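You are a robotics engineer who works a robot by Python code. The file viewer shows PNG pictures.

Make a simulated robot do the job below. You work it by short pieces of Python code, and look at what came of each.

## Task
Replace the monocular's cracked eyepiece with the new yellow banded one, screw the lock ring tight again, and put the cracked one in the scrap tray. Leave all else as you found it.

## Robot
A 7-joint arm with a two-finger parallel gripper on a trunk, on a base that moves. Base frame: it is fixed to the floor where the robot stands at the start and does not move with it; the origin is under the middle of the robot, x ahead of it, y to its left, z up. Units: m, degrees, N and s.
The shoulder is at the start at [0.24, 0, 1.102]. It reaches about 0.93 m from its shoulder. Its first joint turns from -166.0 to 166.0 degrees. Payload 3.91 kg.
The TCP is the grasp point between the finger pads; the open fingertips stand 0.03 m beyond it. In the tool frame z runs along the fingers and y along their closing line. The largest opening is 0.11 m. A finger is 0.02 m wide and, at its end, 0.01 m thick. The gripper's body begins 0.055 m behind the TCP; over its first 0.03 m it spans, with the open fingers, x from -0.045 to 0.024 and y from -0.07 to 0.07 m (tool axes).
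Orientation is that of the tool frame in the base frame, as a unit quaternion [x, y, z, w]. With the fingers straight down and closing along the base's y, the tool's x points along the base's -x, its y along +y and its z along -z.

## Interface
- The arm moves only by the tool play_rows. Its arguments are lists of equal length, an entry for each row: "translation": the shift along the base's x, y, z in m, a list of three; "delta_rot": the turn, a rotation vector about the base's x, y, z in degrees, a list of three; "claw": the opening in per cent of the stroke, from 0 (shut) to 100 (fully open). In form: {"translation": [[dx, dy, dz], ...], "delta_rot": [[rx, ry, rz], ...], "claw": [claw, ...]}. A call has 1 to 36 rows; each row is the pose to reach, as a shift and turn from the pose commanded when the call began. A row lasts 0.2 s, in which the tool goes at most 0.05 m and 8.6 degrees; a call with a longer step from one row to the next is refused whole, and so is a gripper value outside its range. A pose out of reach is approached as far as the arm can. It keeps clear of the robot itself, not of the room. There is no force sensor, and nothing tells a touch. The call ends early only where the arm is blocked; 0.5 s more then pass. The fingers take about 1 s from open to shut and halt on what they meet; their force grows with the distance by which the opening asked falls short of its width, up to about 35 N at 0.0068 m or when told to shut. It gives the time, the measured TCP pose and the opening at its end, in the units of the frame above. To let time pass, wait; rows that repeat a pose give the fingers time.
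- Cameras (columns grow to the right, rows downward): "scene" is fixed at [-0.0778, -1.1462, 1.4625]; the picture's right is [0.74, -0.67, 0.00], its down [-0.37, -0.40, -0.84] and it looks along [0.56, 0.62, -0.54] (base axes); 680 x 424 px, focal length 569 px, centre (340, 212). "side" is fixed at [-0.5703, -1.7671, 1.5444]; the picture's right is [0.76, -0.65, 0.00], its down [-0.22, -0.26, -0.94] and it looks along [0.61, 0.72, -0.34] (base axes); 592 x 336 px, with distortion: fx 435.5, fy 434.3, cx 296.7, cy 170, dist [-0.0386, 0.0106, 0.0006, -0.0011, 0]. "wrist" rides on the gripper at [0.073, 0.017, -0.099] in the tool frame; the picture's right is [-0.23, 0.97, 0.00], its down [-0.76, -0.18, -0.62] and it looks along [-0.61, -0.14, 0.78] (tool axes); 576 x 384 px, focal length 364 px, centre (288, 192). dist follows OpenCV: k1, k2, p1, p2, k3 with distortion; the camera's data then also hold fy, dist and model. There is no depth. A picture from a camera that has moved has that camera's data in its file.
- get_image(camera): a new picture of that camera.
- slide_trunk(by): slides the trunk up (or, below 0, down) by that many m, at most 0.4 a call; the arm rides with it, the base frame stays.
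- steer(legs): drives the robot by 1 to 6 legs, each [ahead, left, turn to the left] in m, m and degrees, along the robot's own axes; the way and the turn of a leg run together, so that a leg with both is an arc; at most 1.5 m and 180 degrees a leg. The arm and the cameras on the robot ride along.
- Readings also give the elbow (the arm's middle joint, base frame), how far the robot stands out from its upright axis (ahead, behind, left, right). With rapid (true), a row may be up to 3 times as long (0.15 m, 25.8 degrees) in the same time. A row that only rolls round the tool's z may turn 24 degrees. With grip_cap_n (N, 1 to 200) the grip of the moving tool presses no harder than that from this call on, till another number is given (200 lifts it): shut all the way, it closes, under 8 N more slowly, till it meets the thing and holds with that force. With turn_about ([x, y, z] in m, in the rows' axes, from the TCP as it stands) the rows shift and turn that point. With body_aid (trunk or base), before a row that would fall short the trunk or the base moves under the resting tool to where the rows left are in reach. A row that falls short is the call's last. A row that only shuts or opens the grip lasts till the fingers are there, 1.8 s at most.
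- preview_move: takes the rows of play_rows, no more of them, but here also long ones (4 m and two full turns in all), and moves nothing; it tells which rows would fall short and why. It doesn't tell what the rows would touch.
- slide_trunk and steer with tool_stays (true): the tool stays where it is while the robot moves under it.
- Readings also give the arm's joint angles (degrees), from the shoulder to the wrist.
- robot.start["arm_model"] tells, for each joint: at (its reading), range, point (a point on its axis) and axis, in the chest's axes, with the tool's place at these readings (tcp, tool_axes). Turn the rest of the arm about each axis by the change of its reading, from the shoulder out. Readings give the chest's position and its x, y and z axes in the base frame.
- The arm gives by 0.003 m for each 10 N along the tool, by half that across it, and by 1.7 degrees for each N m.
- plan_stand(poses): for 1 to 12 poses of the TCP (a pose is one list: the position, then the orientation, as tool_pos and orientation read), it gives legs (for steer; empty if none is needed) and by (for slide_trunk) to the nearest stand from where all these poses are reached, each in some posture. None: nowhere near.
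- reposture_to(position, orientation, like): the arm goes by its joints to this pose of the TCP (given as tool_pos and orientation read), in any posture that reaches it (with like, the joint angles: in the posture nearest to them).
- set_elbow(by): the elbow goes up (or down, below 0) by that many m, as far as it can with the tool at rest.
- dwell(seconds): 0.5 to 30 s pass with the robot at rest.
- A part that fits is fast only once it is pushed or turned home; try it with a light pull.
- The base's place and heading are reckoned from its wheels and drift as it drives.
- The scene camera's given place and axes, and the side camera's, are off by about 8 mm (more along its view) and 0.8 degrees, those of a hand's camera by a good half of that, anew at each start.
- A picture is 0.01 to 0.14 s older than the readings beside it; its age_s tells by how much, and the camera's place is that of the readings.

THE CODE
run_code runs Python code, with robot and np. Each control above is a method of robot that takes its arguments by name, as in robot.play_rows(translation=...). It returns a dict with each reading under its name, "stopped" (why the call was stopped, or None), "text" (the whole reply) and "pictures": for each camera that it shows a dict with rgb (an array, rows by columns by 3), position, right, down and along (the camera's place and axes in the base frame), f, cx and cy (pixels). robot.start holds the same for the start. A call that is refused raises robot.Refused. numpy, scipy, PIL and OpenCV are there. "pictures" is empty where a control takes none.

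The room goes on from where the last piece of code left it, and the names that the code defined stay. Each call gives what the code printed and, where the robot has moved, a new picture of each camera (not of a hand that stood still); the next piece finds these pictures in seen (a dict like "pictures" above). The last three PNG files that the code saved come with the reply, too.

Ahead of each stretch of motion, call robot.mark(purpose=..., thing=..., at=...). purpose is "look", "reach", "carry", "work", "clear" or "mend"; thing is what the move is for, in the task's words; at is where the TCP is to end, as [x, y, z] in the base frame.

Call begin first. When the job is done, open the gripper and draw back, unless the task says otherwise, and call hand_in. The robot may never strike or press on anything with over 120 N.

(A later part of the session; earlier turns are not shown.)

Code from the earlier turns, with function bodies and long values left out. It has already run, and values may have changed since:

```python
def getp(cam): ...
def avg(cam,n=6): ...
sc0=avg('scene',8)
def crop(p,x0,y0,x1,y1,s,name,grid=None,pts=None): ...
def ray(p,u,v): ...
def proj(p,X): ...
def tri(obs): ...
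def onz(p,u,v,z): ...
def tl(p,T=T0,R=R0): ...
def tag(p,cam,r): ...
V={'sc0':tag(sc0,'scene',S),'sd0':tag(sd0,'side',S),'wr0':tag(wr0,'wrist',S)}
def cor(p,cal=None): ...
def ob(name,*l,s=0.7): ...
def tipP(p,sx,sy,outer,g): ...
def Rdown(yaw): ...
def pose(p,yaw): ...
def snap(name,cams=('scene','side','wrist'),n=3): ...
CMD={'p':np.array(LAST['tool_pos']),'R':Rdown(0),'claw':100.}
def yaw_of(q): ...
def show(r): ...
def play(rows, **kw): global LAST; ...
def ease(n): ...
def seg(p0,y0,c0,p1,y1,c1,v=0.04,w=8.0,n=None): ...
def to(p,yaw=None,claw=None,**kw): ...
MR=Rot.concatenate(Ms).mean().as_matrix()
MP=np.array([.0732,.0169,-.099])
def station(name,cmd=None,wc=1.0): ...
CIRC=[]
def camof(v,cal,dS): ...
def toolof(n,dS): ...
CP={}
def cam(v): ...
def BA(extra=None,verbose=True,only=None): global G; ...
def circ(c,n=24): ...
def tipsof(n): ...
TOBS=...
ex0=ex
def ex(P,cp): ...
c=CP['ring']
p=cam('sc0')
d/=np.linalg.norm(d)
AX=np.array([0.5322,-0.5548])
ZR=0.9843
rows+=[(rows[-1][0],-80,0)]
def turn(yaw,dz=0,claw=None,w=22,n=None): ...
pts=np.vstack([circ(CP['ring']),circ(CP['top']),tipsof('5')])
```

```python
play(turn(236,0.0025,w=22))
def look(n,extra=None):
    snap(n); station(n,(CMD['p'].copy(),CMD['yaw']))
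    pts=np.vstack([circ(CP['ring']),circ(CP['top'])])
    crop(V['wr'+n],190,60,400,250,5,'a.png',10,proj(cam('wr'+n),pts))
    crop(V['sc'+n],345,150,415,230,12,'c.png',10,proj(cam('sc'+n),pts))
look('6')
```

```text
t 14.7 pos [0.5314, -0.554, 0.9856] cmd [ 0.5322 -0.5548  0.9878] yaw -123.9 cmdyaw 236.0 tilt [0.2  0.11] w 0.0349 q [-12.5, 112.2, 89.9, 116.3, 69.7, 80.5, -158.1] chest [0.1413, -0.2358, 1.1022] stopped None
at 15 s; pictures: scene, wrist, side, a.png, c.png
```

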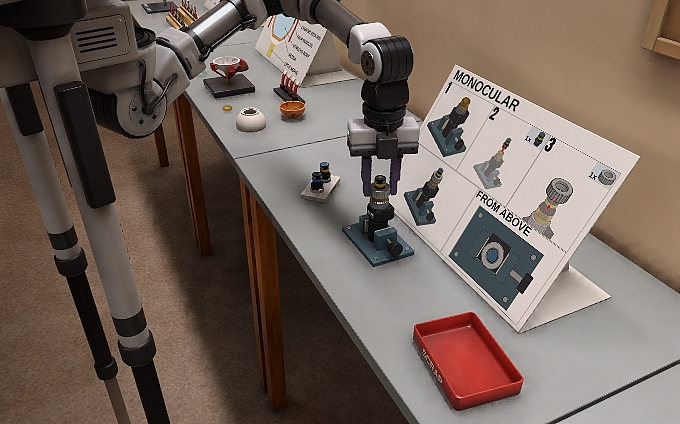

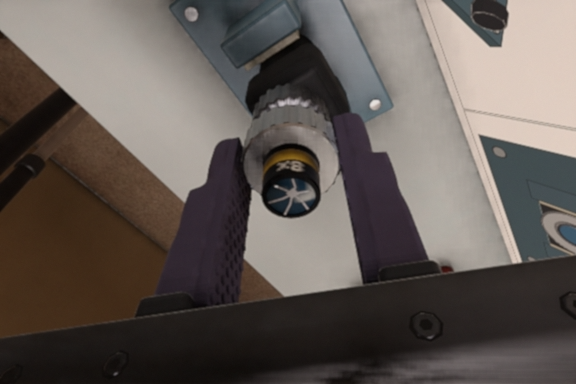

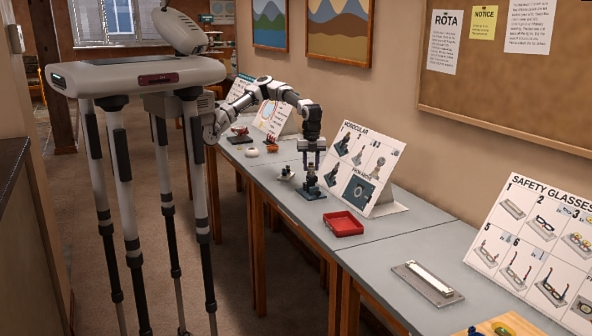

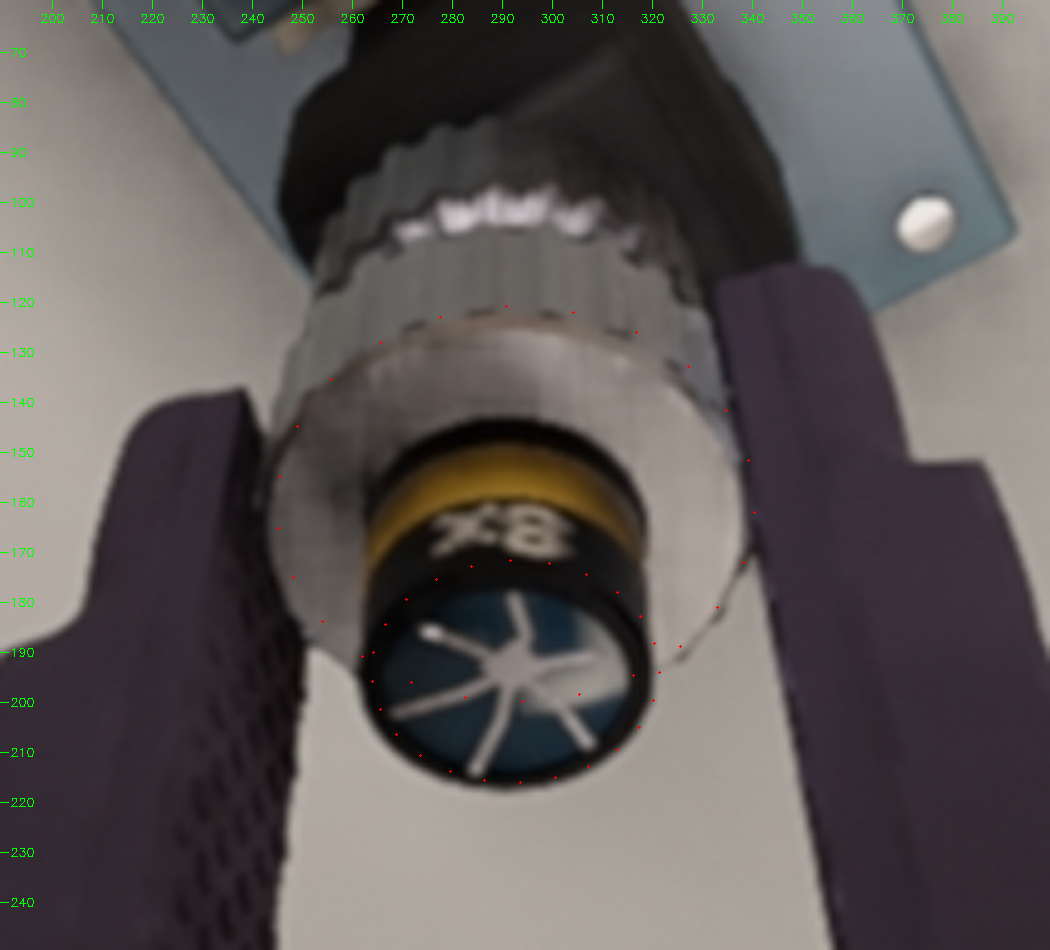

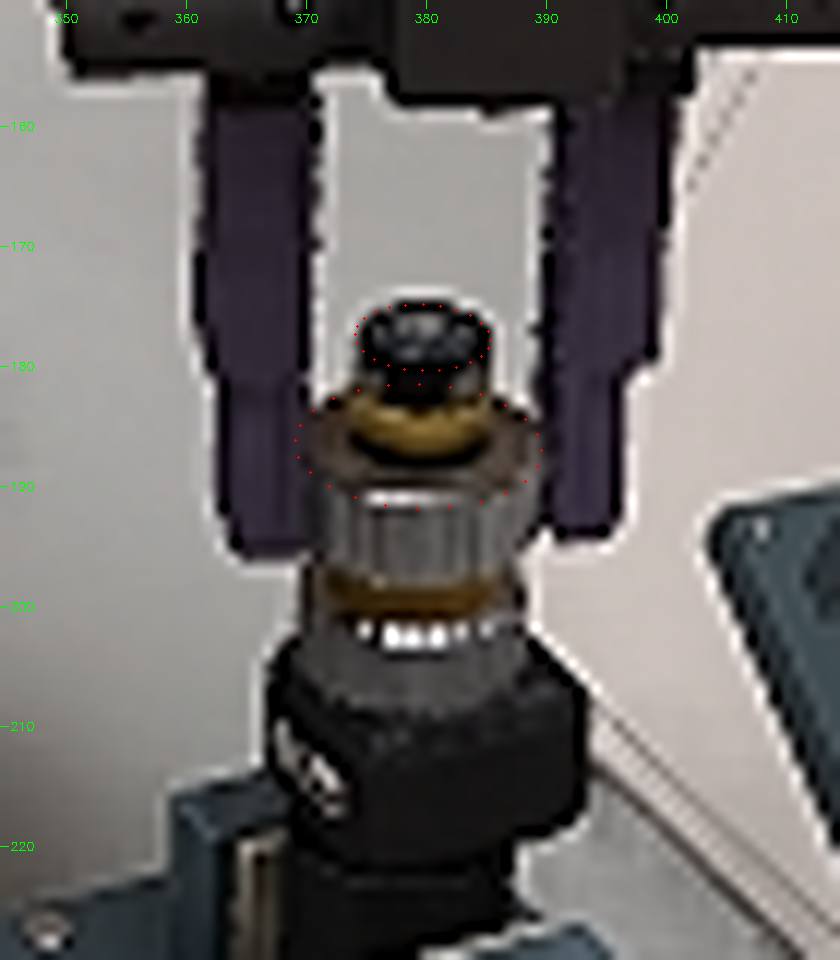

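```python
from scipy.ndimage import map_coordinates
def toolcam():
    q={'cam':'wrist','position':MP.copy(),'f':364.,'cx':288.,'cy':192.}
    q['right'],q['down'],q['along']=MR.T
    return cor(q)
def edge_pts(p,c,angs,span=5,sign=1,cm=None):
    # c: circle in the camera's frame of reference (x,y,z,r); finds the strongest outward step near it
    g=p['rgb'].astype(float).mean(2); cm=cm or toolcam(); out=[]
    for a in np.radians(angs):
        e=np.array([np.cos(a),np.sin(a),0]); A=proj(cm,c[:3]+e*c[3])[0]
        t=proj(cm,c[:3]+np.array([np.cos(a+.01),np.sin(a+.01),0])*c[3])[0]-A; n=np.array([t[1],-t[0]]);n/=np.linalg.norm(n)
        if n@(A-proj(cm,c[:3])[0])<0:n=-n
        s=np.arange(-span,span+.01,.1); P=A+np.outer(s,n); v=map_coordinates(g,[P[:,1],P[:,0]],order=3,mode='nearest')
        d=sign*np.gradient(v); i=np.argmax(d); lo,hi=max(0,i-12),i+13; w=np.clip(d[lo:hi]-.3*d[i],0,None)
        out.append(A+n*(s[lo:hi]@w/w.sum()))
    return np.array(out)
def topz(n,z0=-.001):
    c=np.array([0,0,z0,.0096]); uv=edge_pts(V['wr'+n],c,np.arange(120,241,10),6); return uv[:,1].mean(),uv[:,0].mean()
for n in '456': print(n,topz(n))
tc=toolcam(); print(proj(tc,[[-.0096,0,-.001],[-.0096,0,0]]))
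def trap(D,vmax):
    n=max(2,int(np.ceil(abs(D)/vmax+1))); v=np.ones(n); v[0]=v[-1]=.5
    return np.cumsum(v)/v.sum()
def roll(p0,y0,p1,y1,c,w=23.5):
    p0=np.array(p0,float);p1=np.array(p1,float)
    return [(p0+(p1-p0)*s,y0+(y1-y0)*s,c) for s in trap(y1-y0,w)]
Z1=ZR+.0013
P=lambda z:np.array([*AX,z])
robot.mark(purpose='work',thing='lock ring',at=[*AX,Z1+.003])
rows=[(P(Z1),236,0),(P(Z1),236,46)]+roll(P(Z1),236,P(Z1),-84,46)+[(P(Z1),-84,0)]
play(rows)
snap('7'); station('7',(CMD['p'].copy(),CMD['yaw'])); print(topz('7'))
```

```text
4 (np.float64(214.33147698306448), np.float64(296.37892744338944))
5 (np.float64(214.14864168688197), np.float64(296.01036300791236))
6 (np.float64(212.9658812947602), np.float64(296.2122936204045))
[[297.4393 217.3357]
 [297.376  215.3665]]
t 19.8 pos [0.531, -0.5536, 0.9881] cmd [ 0.5322 -0.5548  0.9856] yaw -84.3 cmdyaw -84.0 tilt [0.16 0.01] w 0.0349 q [-10.8, 94.4, 78.5, 116.1, 80.7, 98.2, 157.8] chest [0.1396, -0.2353, 1.0995] stopped None
(np.float64(211.0346048408225), np.float64(295.9870291003293))
at 20 s; pictures: scene, wrist, side
```

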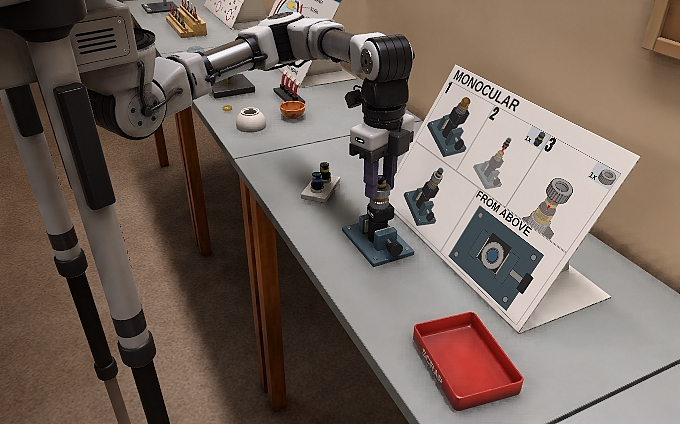

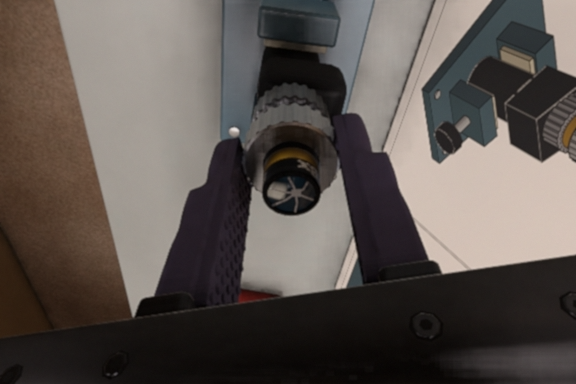

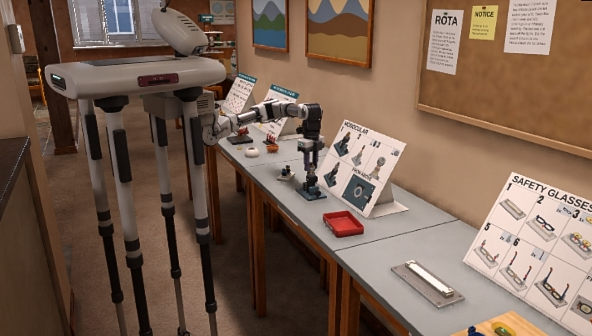

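```python
play(roll(P(Z1),-84,P(Z1+.0032),76,0))
look('8'); print(topz('8'))
```

```text
t 21.8 pos [0.5321, -0.5542, 0.9876] cmd [ 0.5322 -0.5548  0.9888] yaw 75.6 cmdyaw 76.0 tilt [0.02 0.16] w 0.0349 q [-12.6, 107.2, 86.1, 116.3, 72.9, 85.6, 0.6] chest [0.1399, -0.2358, 1.0995] stopped None
(np.float64(210.23133063500762), np.float64(295.92540569934835))
at 22 s; pictures: scene, wrist, side, a.png, c.png
```

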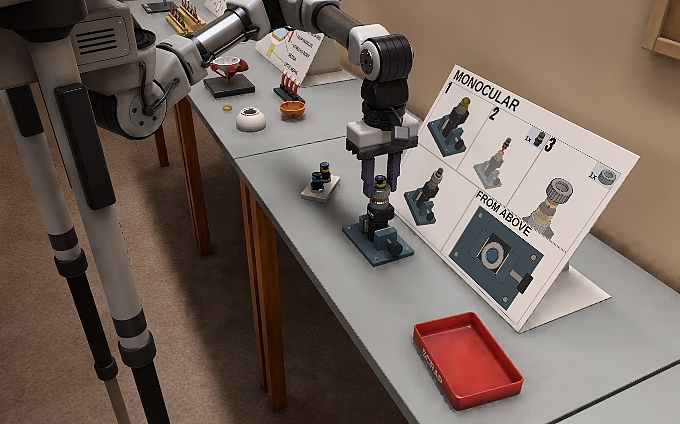

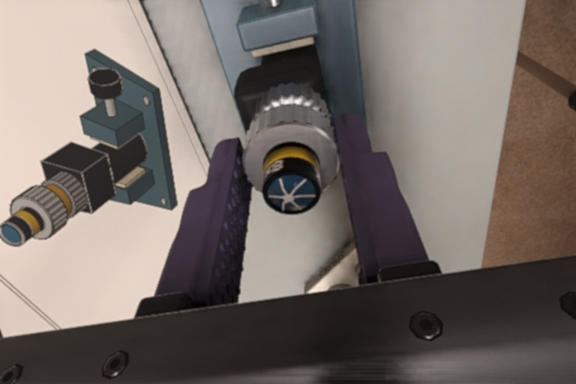

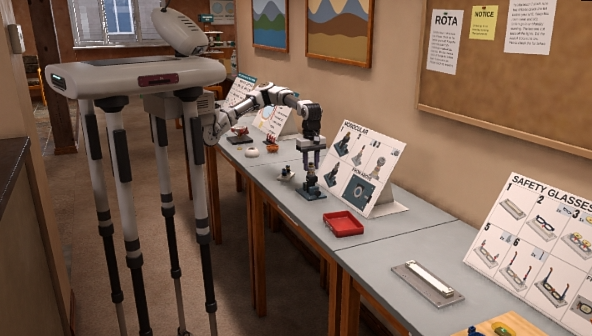

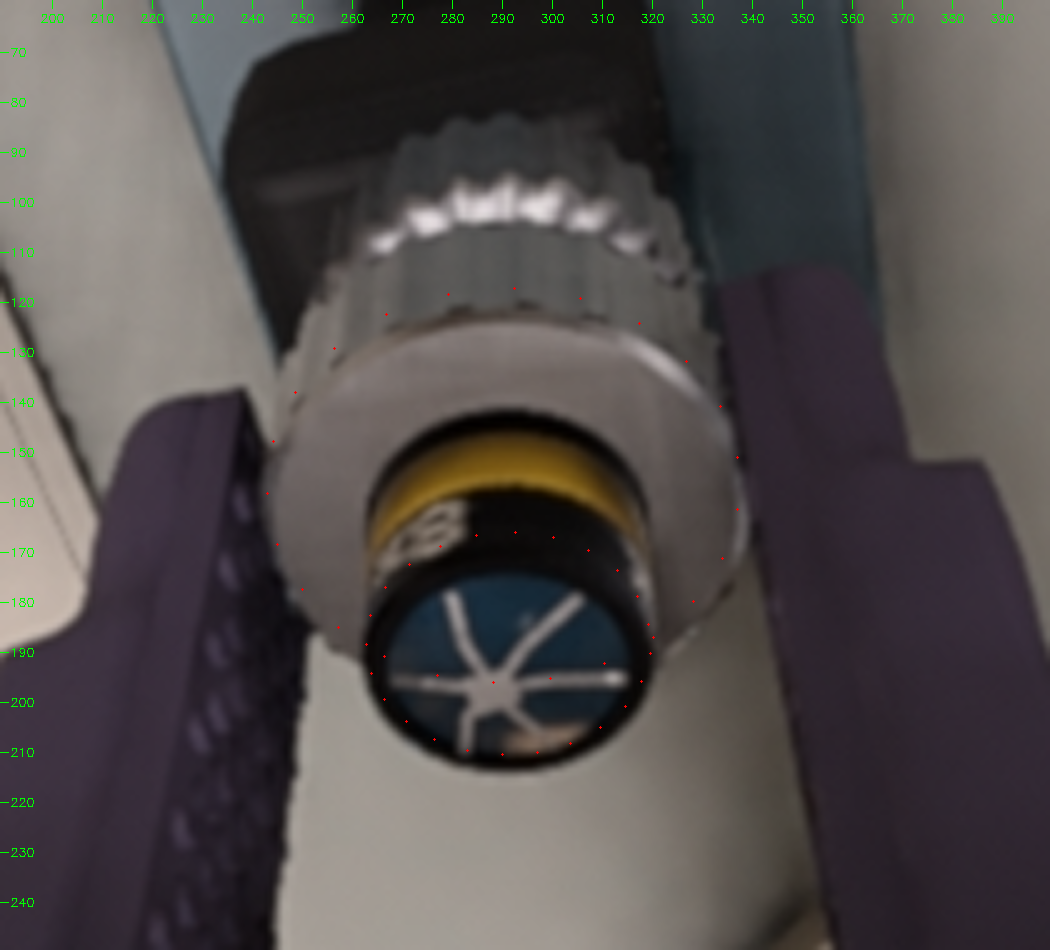

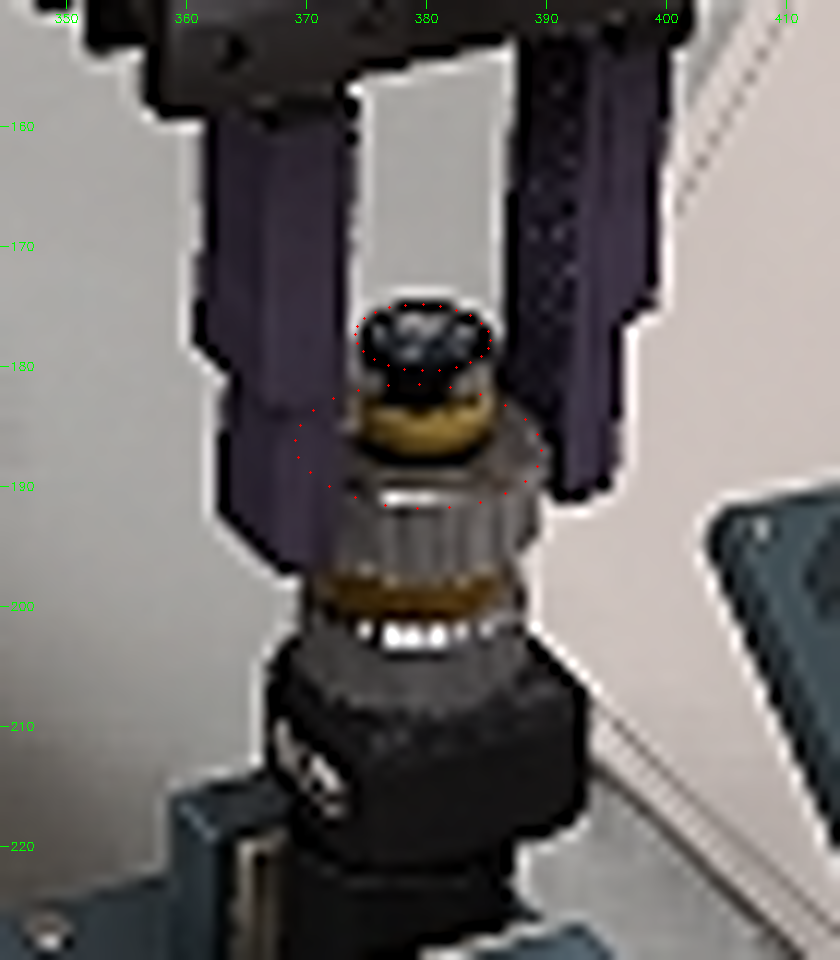

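```python
play(roll(CMD['p'],76,P(Z1+.0037),242,0))
look('9'); print(topz('9'))
```

```text
t 24.0 pos [0.5324, -0.5537, 0.9881] cmd [ 0.5322 -0.5548  0.9893] yaw -118.0 cmdyaw 242.0 tilt [ 0.06 -0.1 ] w 0.0349 q [-12.6, 112.0, 89.2, 116.1, 69.7, 81.3, -164.1] chest [0.141, -0.2362, 1.1007] stopped None
(np.float64(209.69882548583658), np.float64(295.8055771326198))
at 24 s; pictures: scene, wrist, side, a.png, c.png
```

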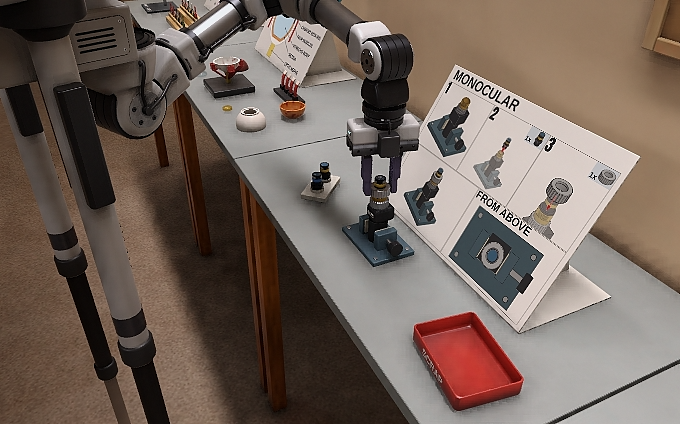

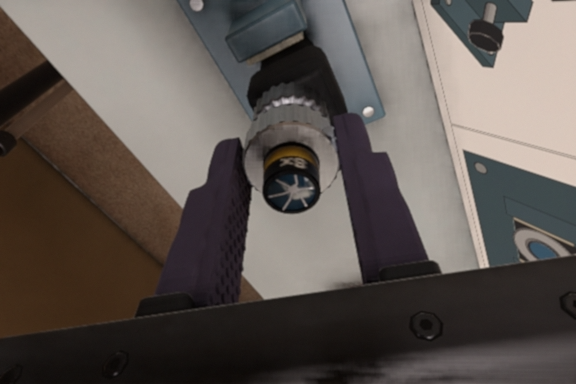

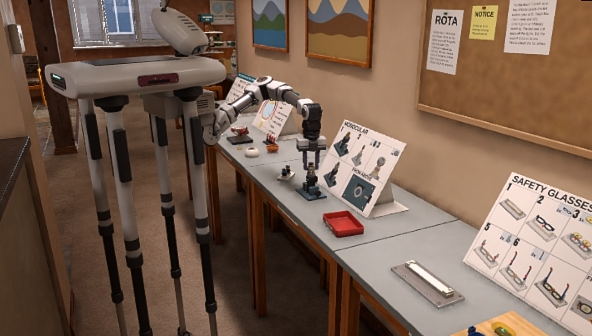

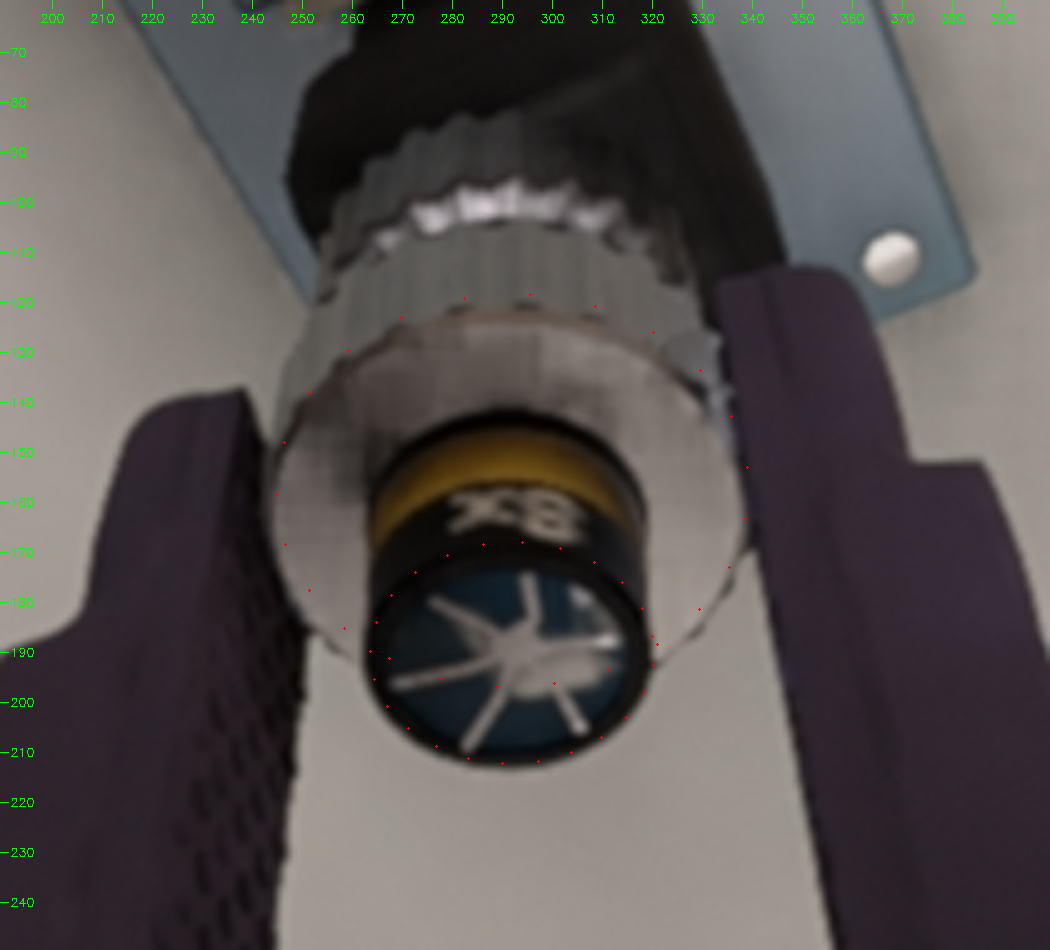

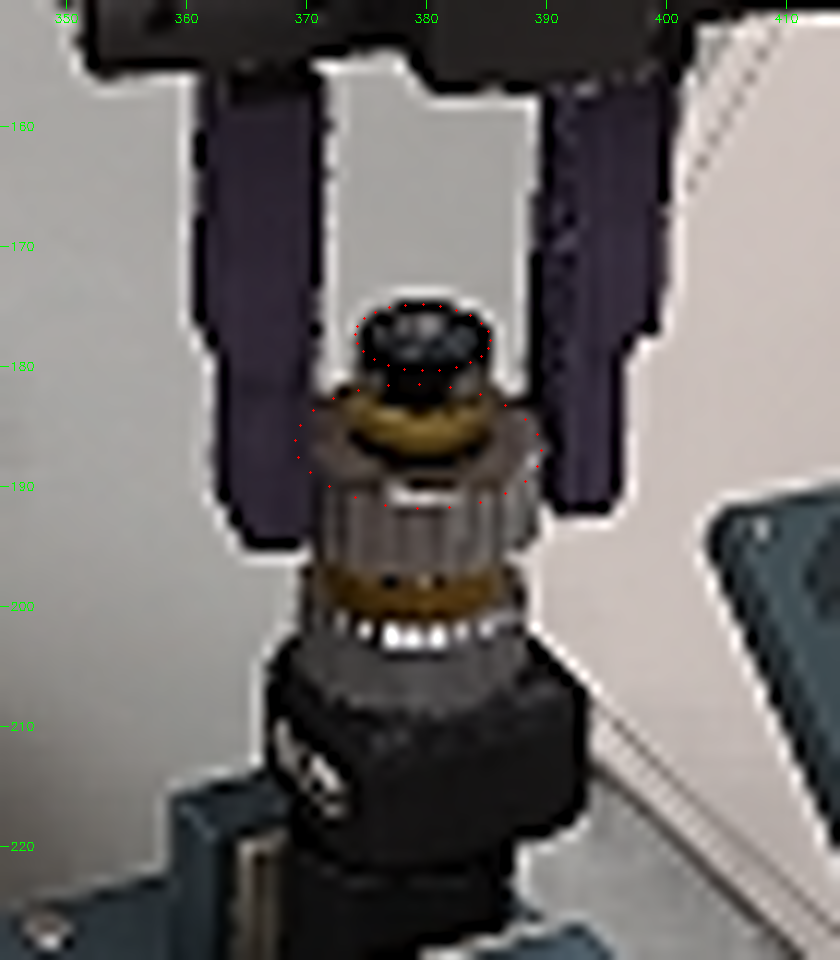

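```python
Z2=ZR+.0014
robot.mark(purpose='work',thing='lock ring',at=[*AX,Z2+.003])
rows=[(P(Z2+.0008),242,0),(P(Z2+.0008),242,46)]+roll(P(Z2+.0008),242,P(Z2),-86,46)+[(P(Z2),-86,0)]
play(rows)
snap('10',('wrist',)); print(topz('10'))
play(roll(P(Z2),-86,P(Z2+.0032),54,0))
look('11'); print(topz('11'))
```

```text
t 29.3 pos [0.5323, -0.5541, 0.9873] cmd [ 0.5322 -0.5548  0.9857] yaw -86.4 cmdyaw -86.0 tilt [0.32 0.01] w 0.0347 q [-10.6, 93.5, 78.3, 116.0, 81.3, 98.8, 159.7] chest [0.1407, -0.2349, 1.102] stopped None
(np.float64(210.105084122714), np.float64(295.74413213613514))
t 31.1 pos [0.5323, -0.5538, 0.9877] cmd [ 0.5322 -0.5548  0.9889] yaw 53.5 cmdyaw 54.0 tilt [-0.1  -0.05] w 0.0347 q [-12.2, 104.0, 84.2, 116.2, 74.9, 88.9, 21.8] chest [0.1403, -0.2365, 1.1003] stopped None
(np.float64(209.56961755785568), np.float64(295.7316423779509))
at 31 s; pictures: scene, wrist, side, a.png, c.png
```

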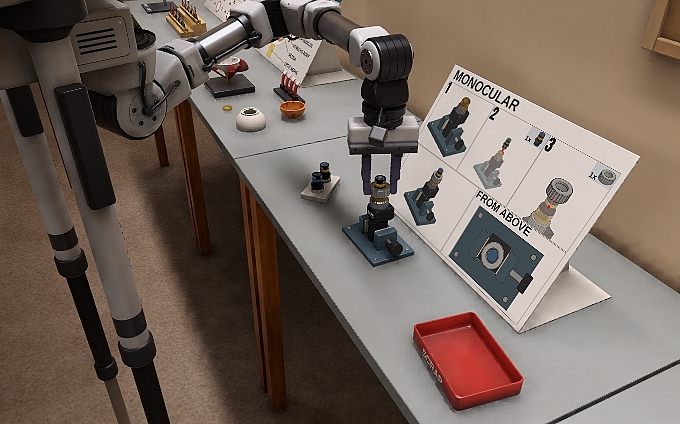

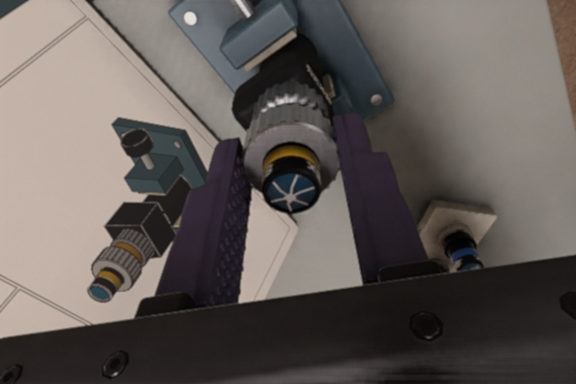

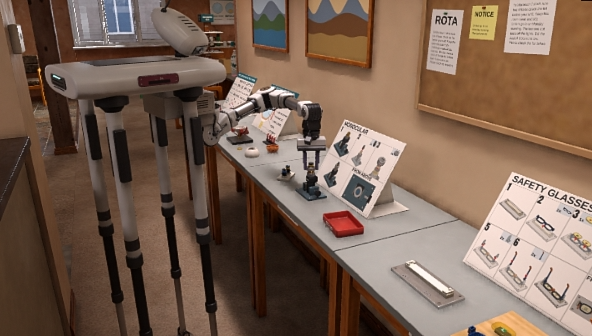

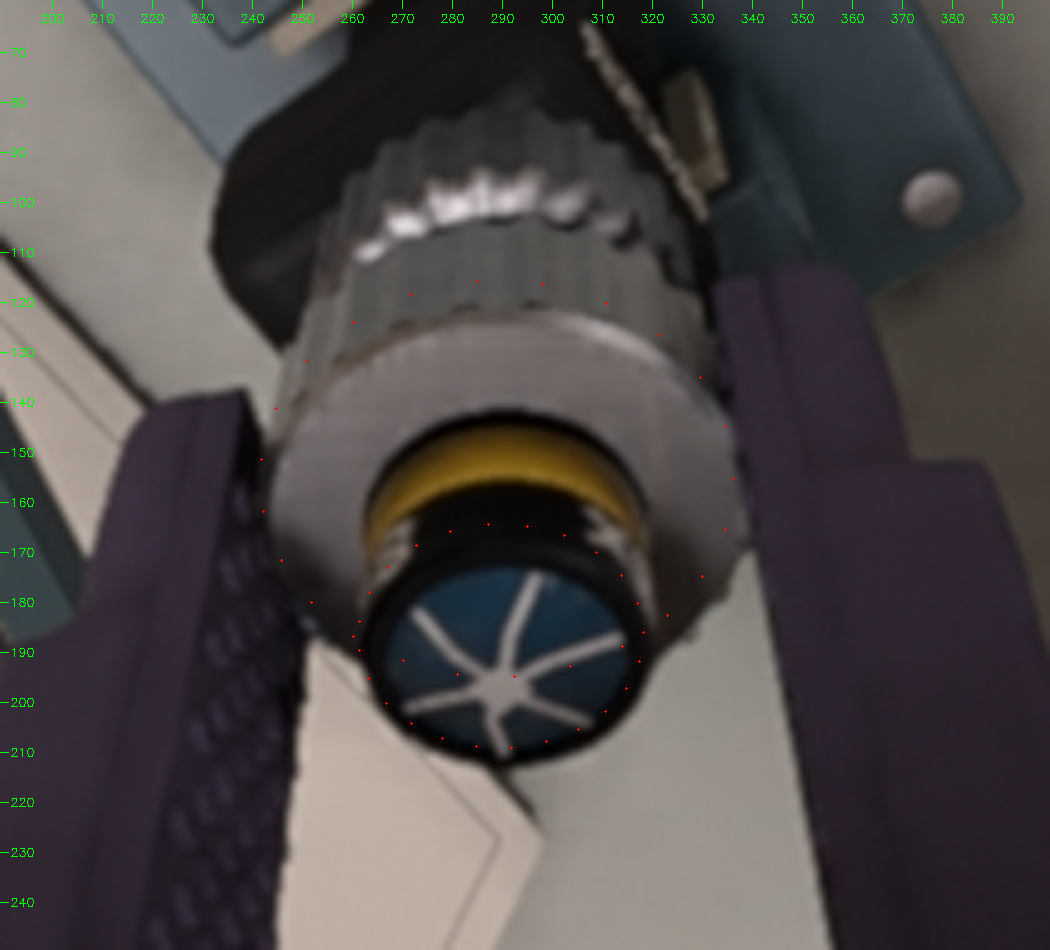

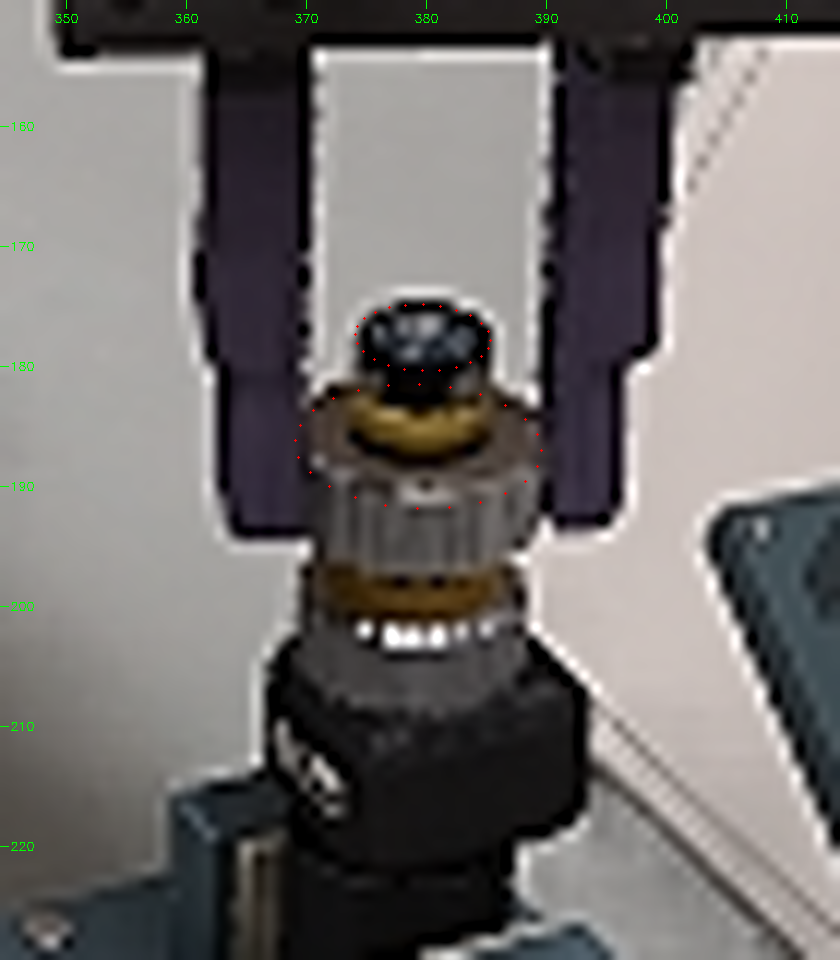

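```python
play(roll(CMD['p'],54,P(Z2+.0037),242,0))
look('12'); print(topz('12'))
```

```text
t 33.3 pos [0.5309, -0.5545, 0.9889] cmd [ 0.5322 -0.5548  0.9894] yaw -117.9 cmdyaw 242.0 tilt [0.1  0.06] w 0.0349 q [-12.6, 110.2, 88.2, 116.3, 71.0, 82.7, -164.9] chest [0.1405, -0.2361, 1.1031] stopped None
(np.float64(208.87762494045333), np.float64(295.63590311951975))
at 33 s; pictures: scene, wrist, side, a.png, c.png
```

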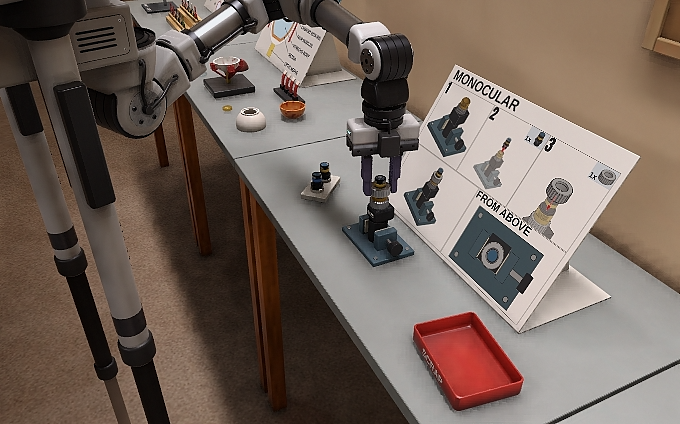

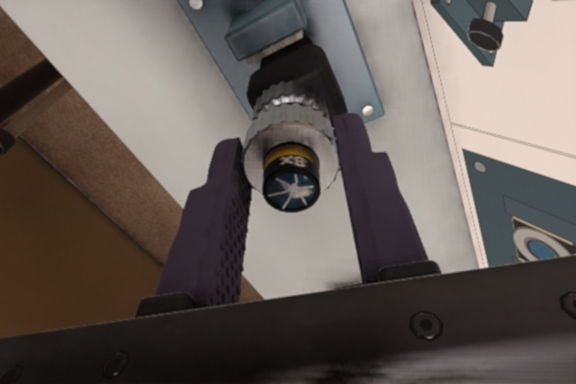

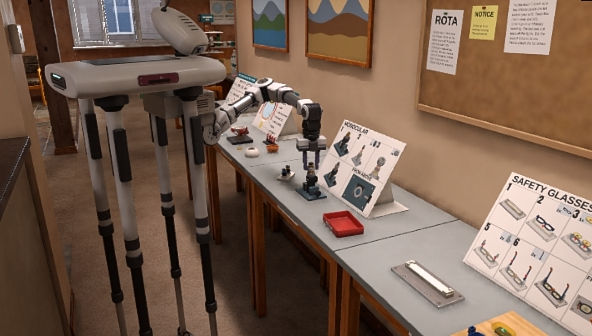

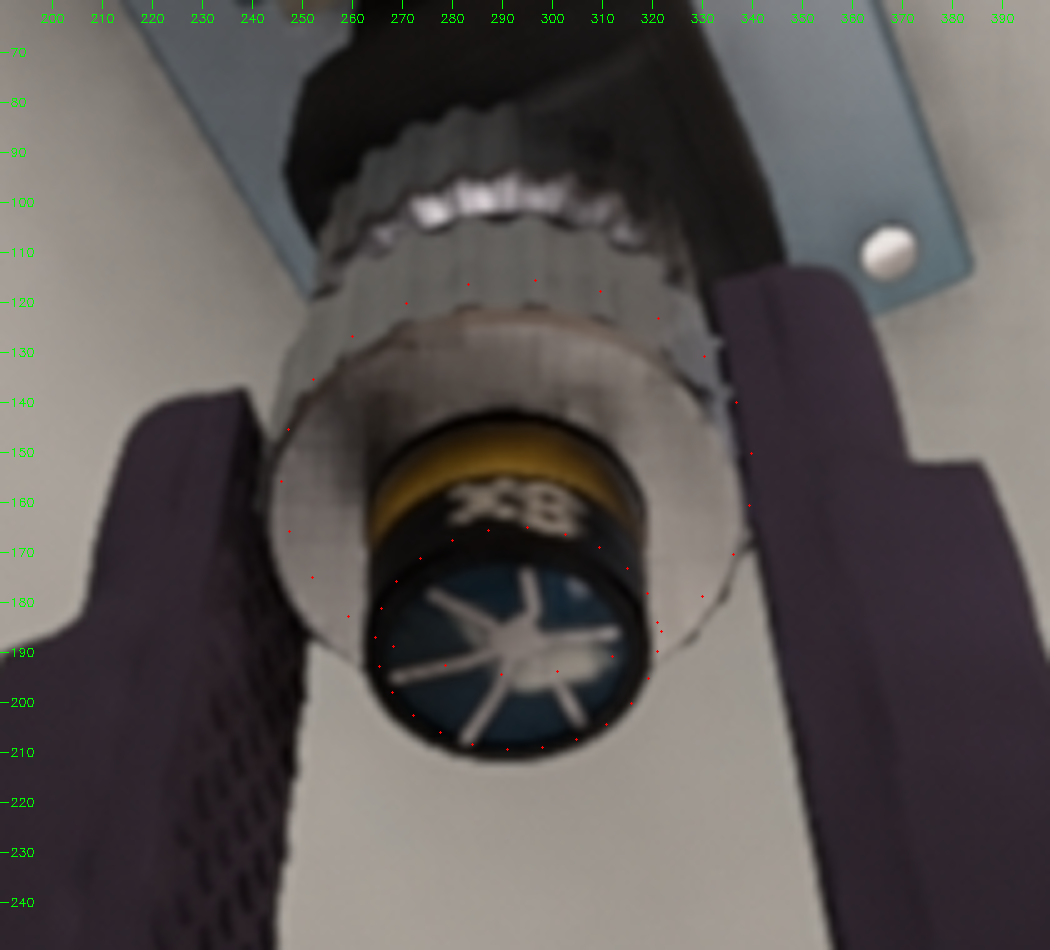

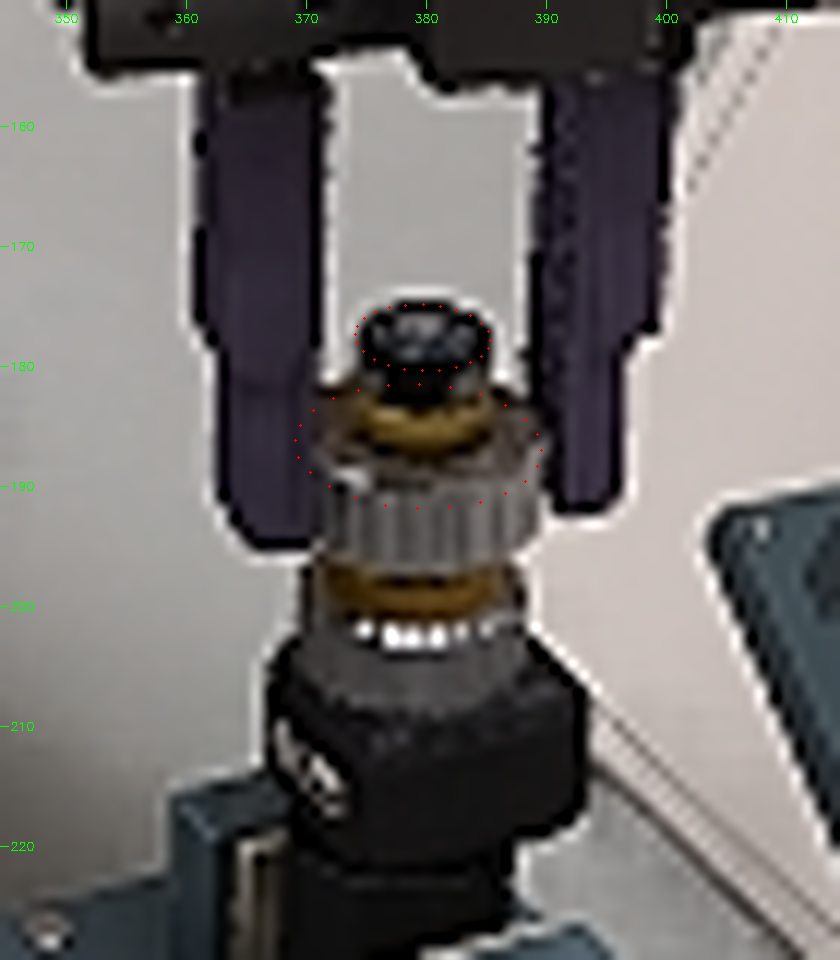

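```python
Z3=ZR+.0018
robot.mark(purpose='work',thing='lock ring',at=[*AX,Z3+.003])
rows=[(P(Z3+.0008),242,0),(P(Z3+.0008),242,46)]+roll(P(Z3+.0008),242,P(Z3),-86,46)+[(P(Z3),-86,0)]
play(rows)
snap('13',('wrist',)); print(topz('13'))
play(roll(P(Z3),-86,P(Z3+.0035),44,0))
look('14'); print(topz('14',0.003))
```

```text
t 38.3 pos [0.5312, -0.554, 0.9884] cmd [ 0.5322 -0.5548  0.9861] yaw -86.3 cmdyaw -86.0 tilt [ 0.08 -0.08] w 0.0348 q [-10.2, 92.8, 77.5, 116.0, 81.8, 100.0, 159.4] chest [0.1408, -0.2367, 1.0995] stopped None
(np.float64(209.53299773669022), np.float64(295.6645420426484))
t 40.2 pos [0.5315, -0.5545, 0.9918] cmd [ 0.5322 -0.5548  0.9896] yaw 44.2 cmdyaw 44.0 tilt [0.02 0.26] w 0.0348 q [-12.1, 102.7, 83.0, 116.1, 75.6, 90.4, 31.0] chest [0.141, -0.2367, 1.0995] stopped None
(np.float64(203.15248877579114), np.float64(296.08895927955484))
at 40 s; pictures: scene, wrist, side, a.png, c.png
```

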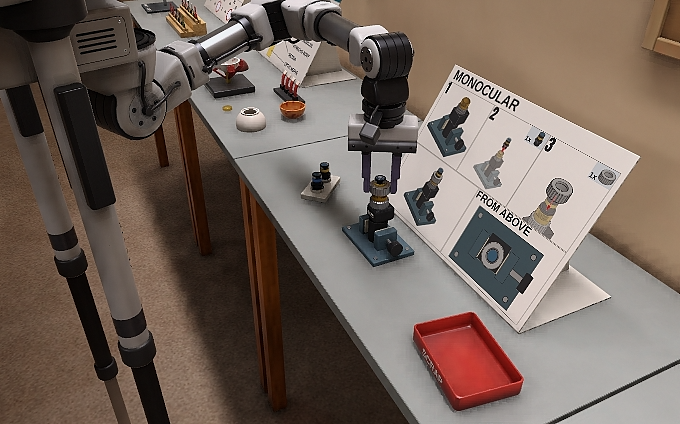

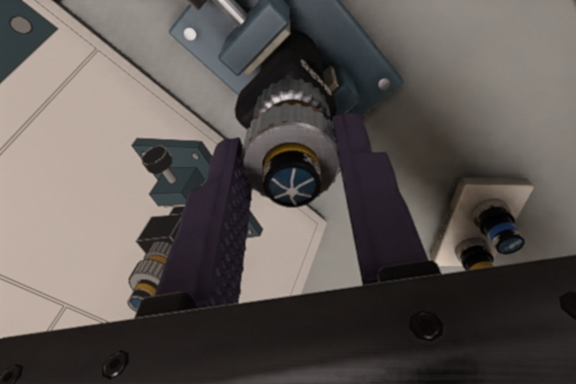

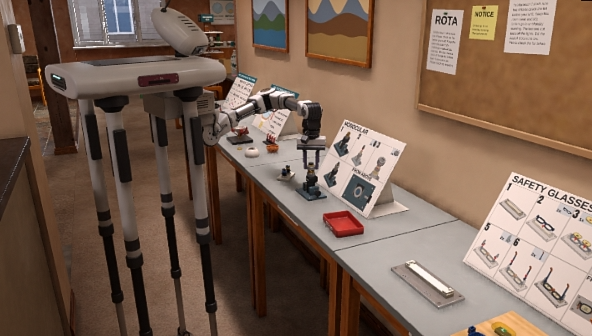

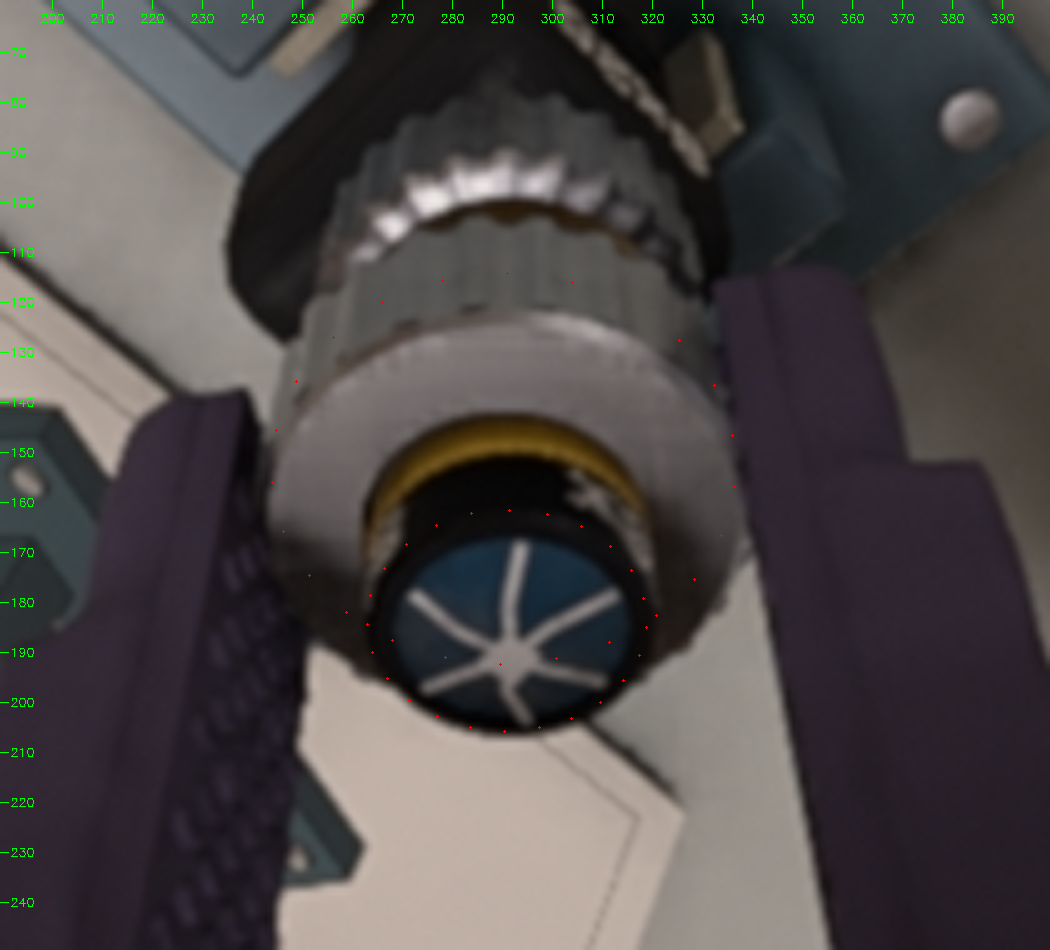

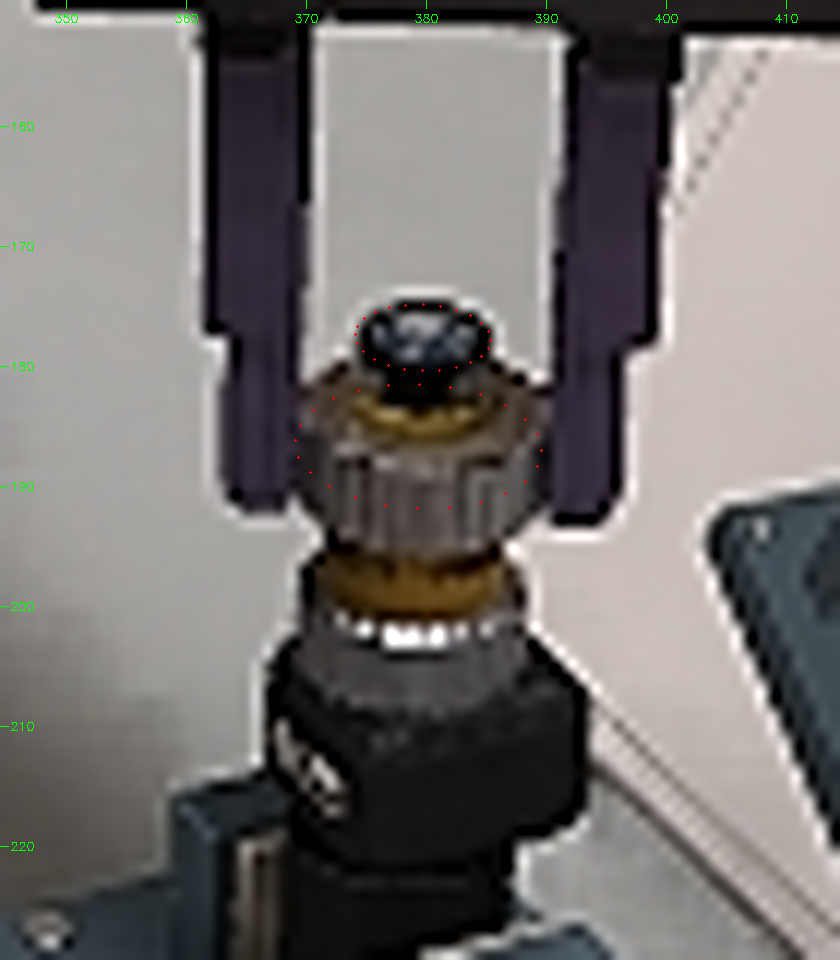

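```python
PARK=np.array([.482,-.427])
robot.mark(purpose='carry',thing='lock ring',at=[*PARK,.88])
play(to(P(1.028),n=5))
snap('15'); station('15',(CMD['p'].copy(),CMD['yaw']))
crop(V['wr15'],190,20,400,210,5,'a.png',10)
crop(V['sc15'],345,140,415,220,12,'c.png',10)
crop(V['wr15'],400,110,560,280,6,'b.png',10)
```

```text
t 42.2 pos [0.5319, -0.5544, 1.0279] cmd [ 0.5322 -0.5548  1.028 ] yaw 43.9 cmdyaw 44.0 tilt [-0.09  0.21] w 0.0346 q [-12.0, 105.2, 79.1, 114.1, 71.8, 93.2, 32.0] chest [0.141, -0.2367, 1.0995] stopped None
at 42 s; pictures: scene, wrist, side, a.png, c.png, b.png
```

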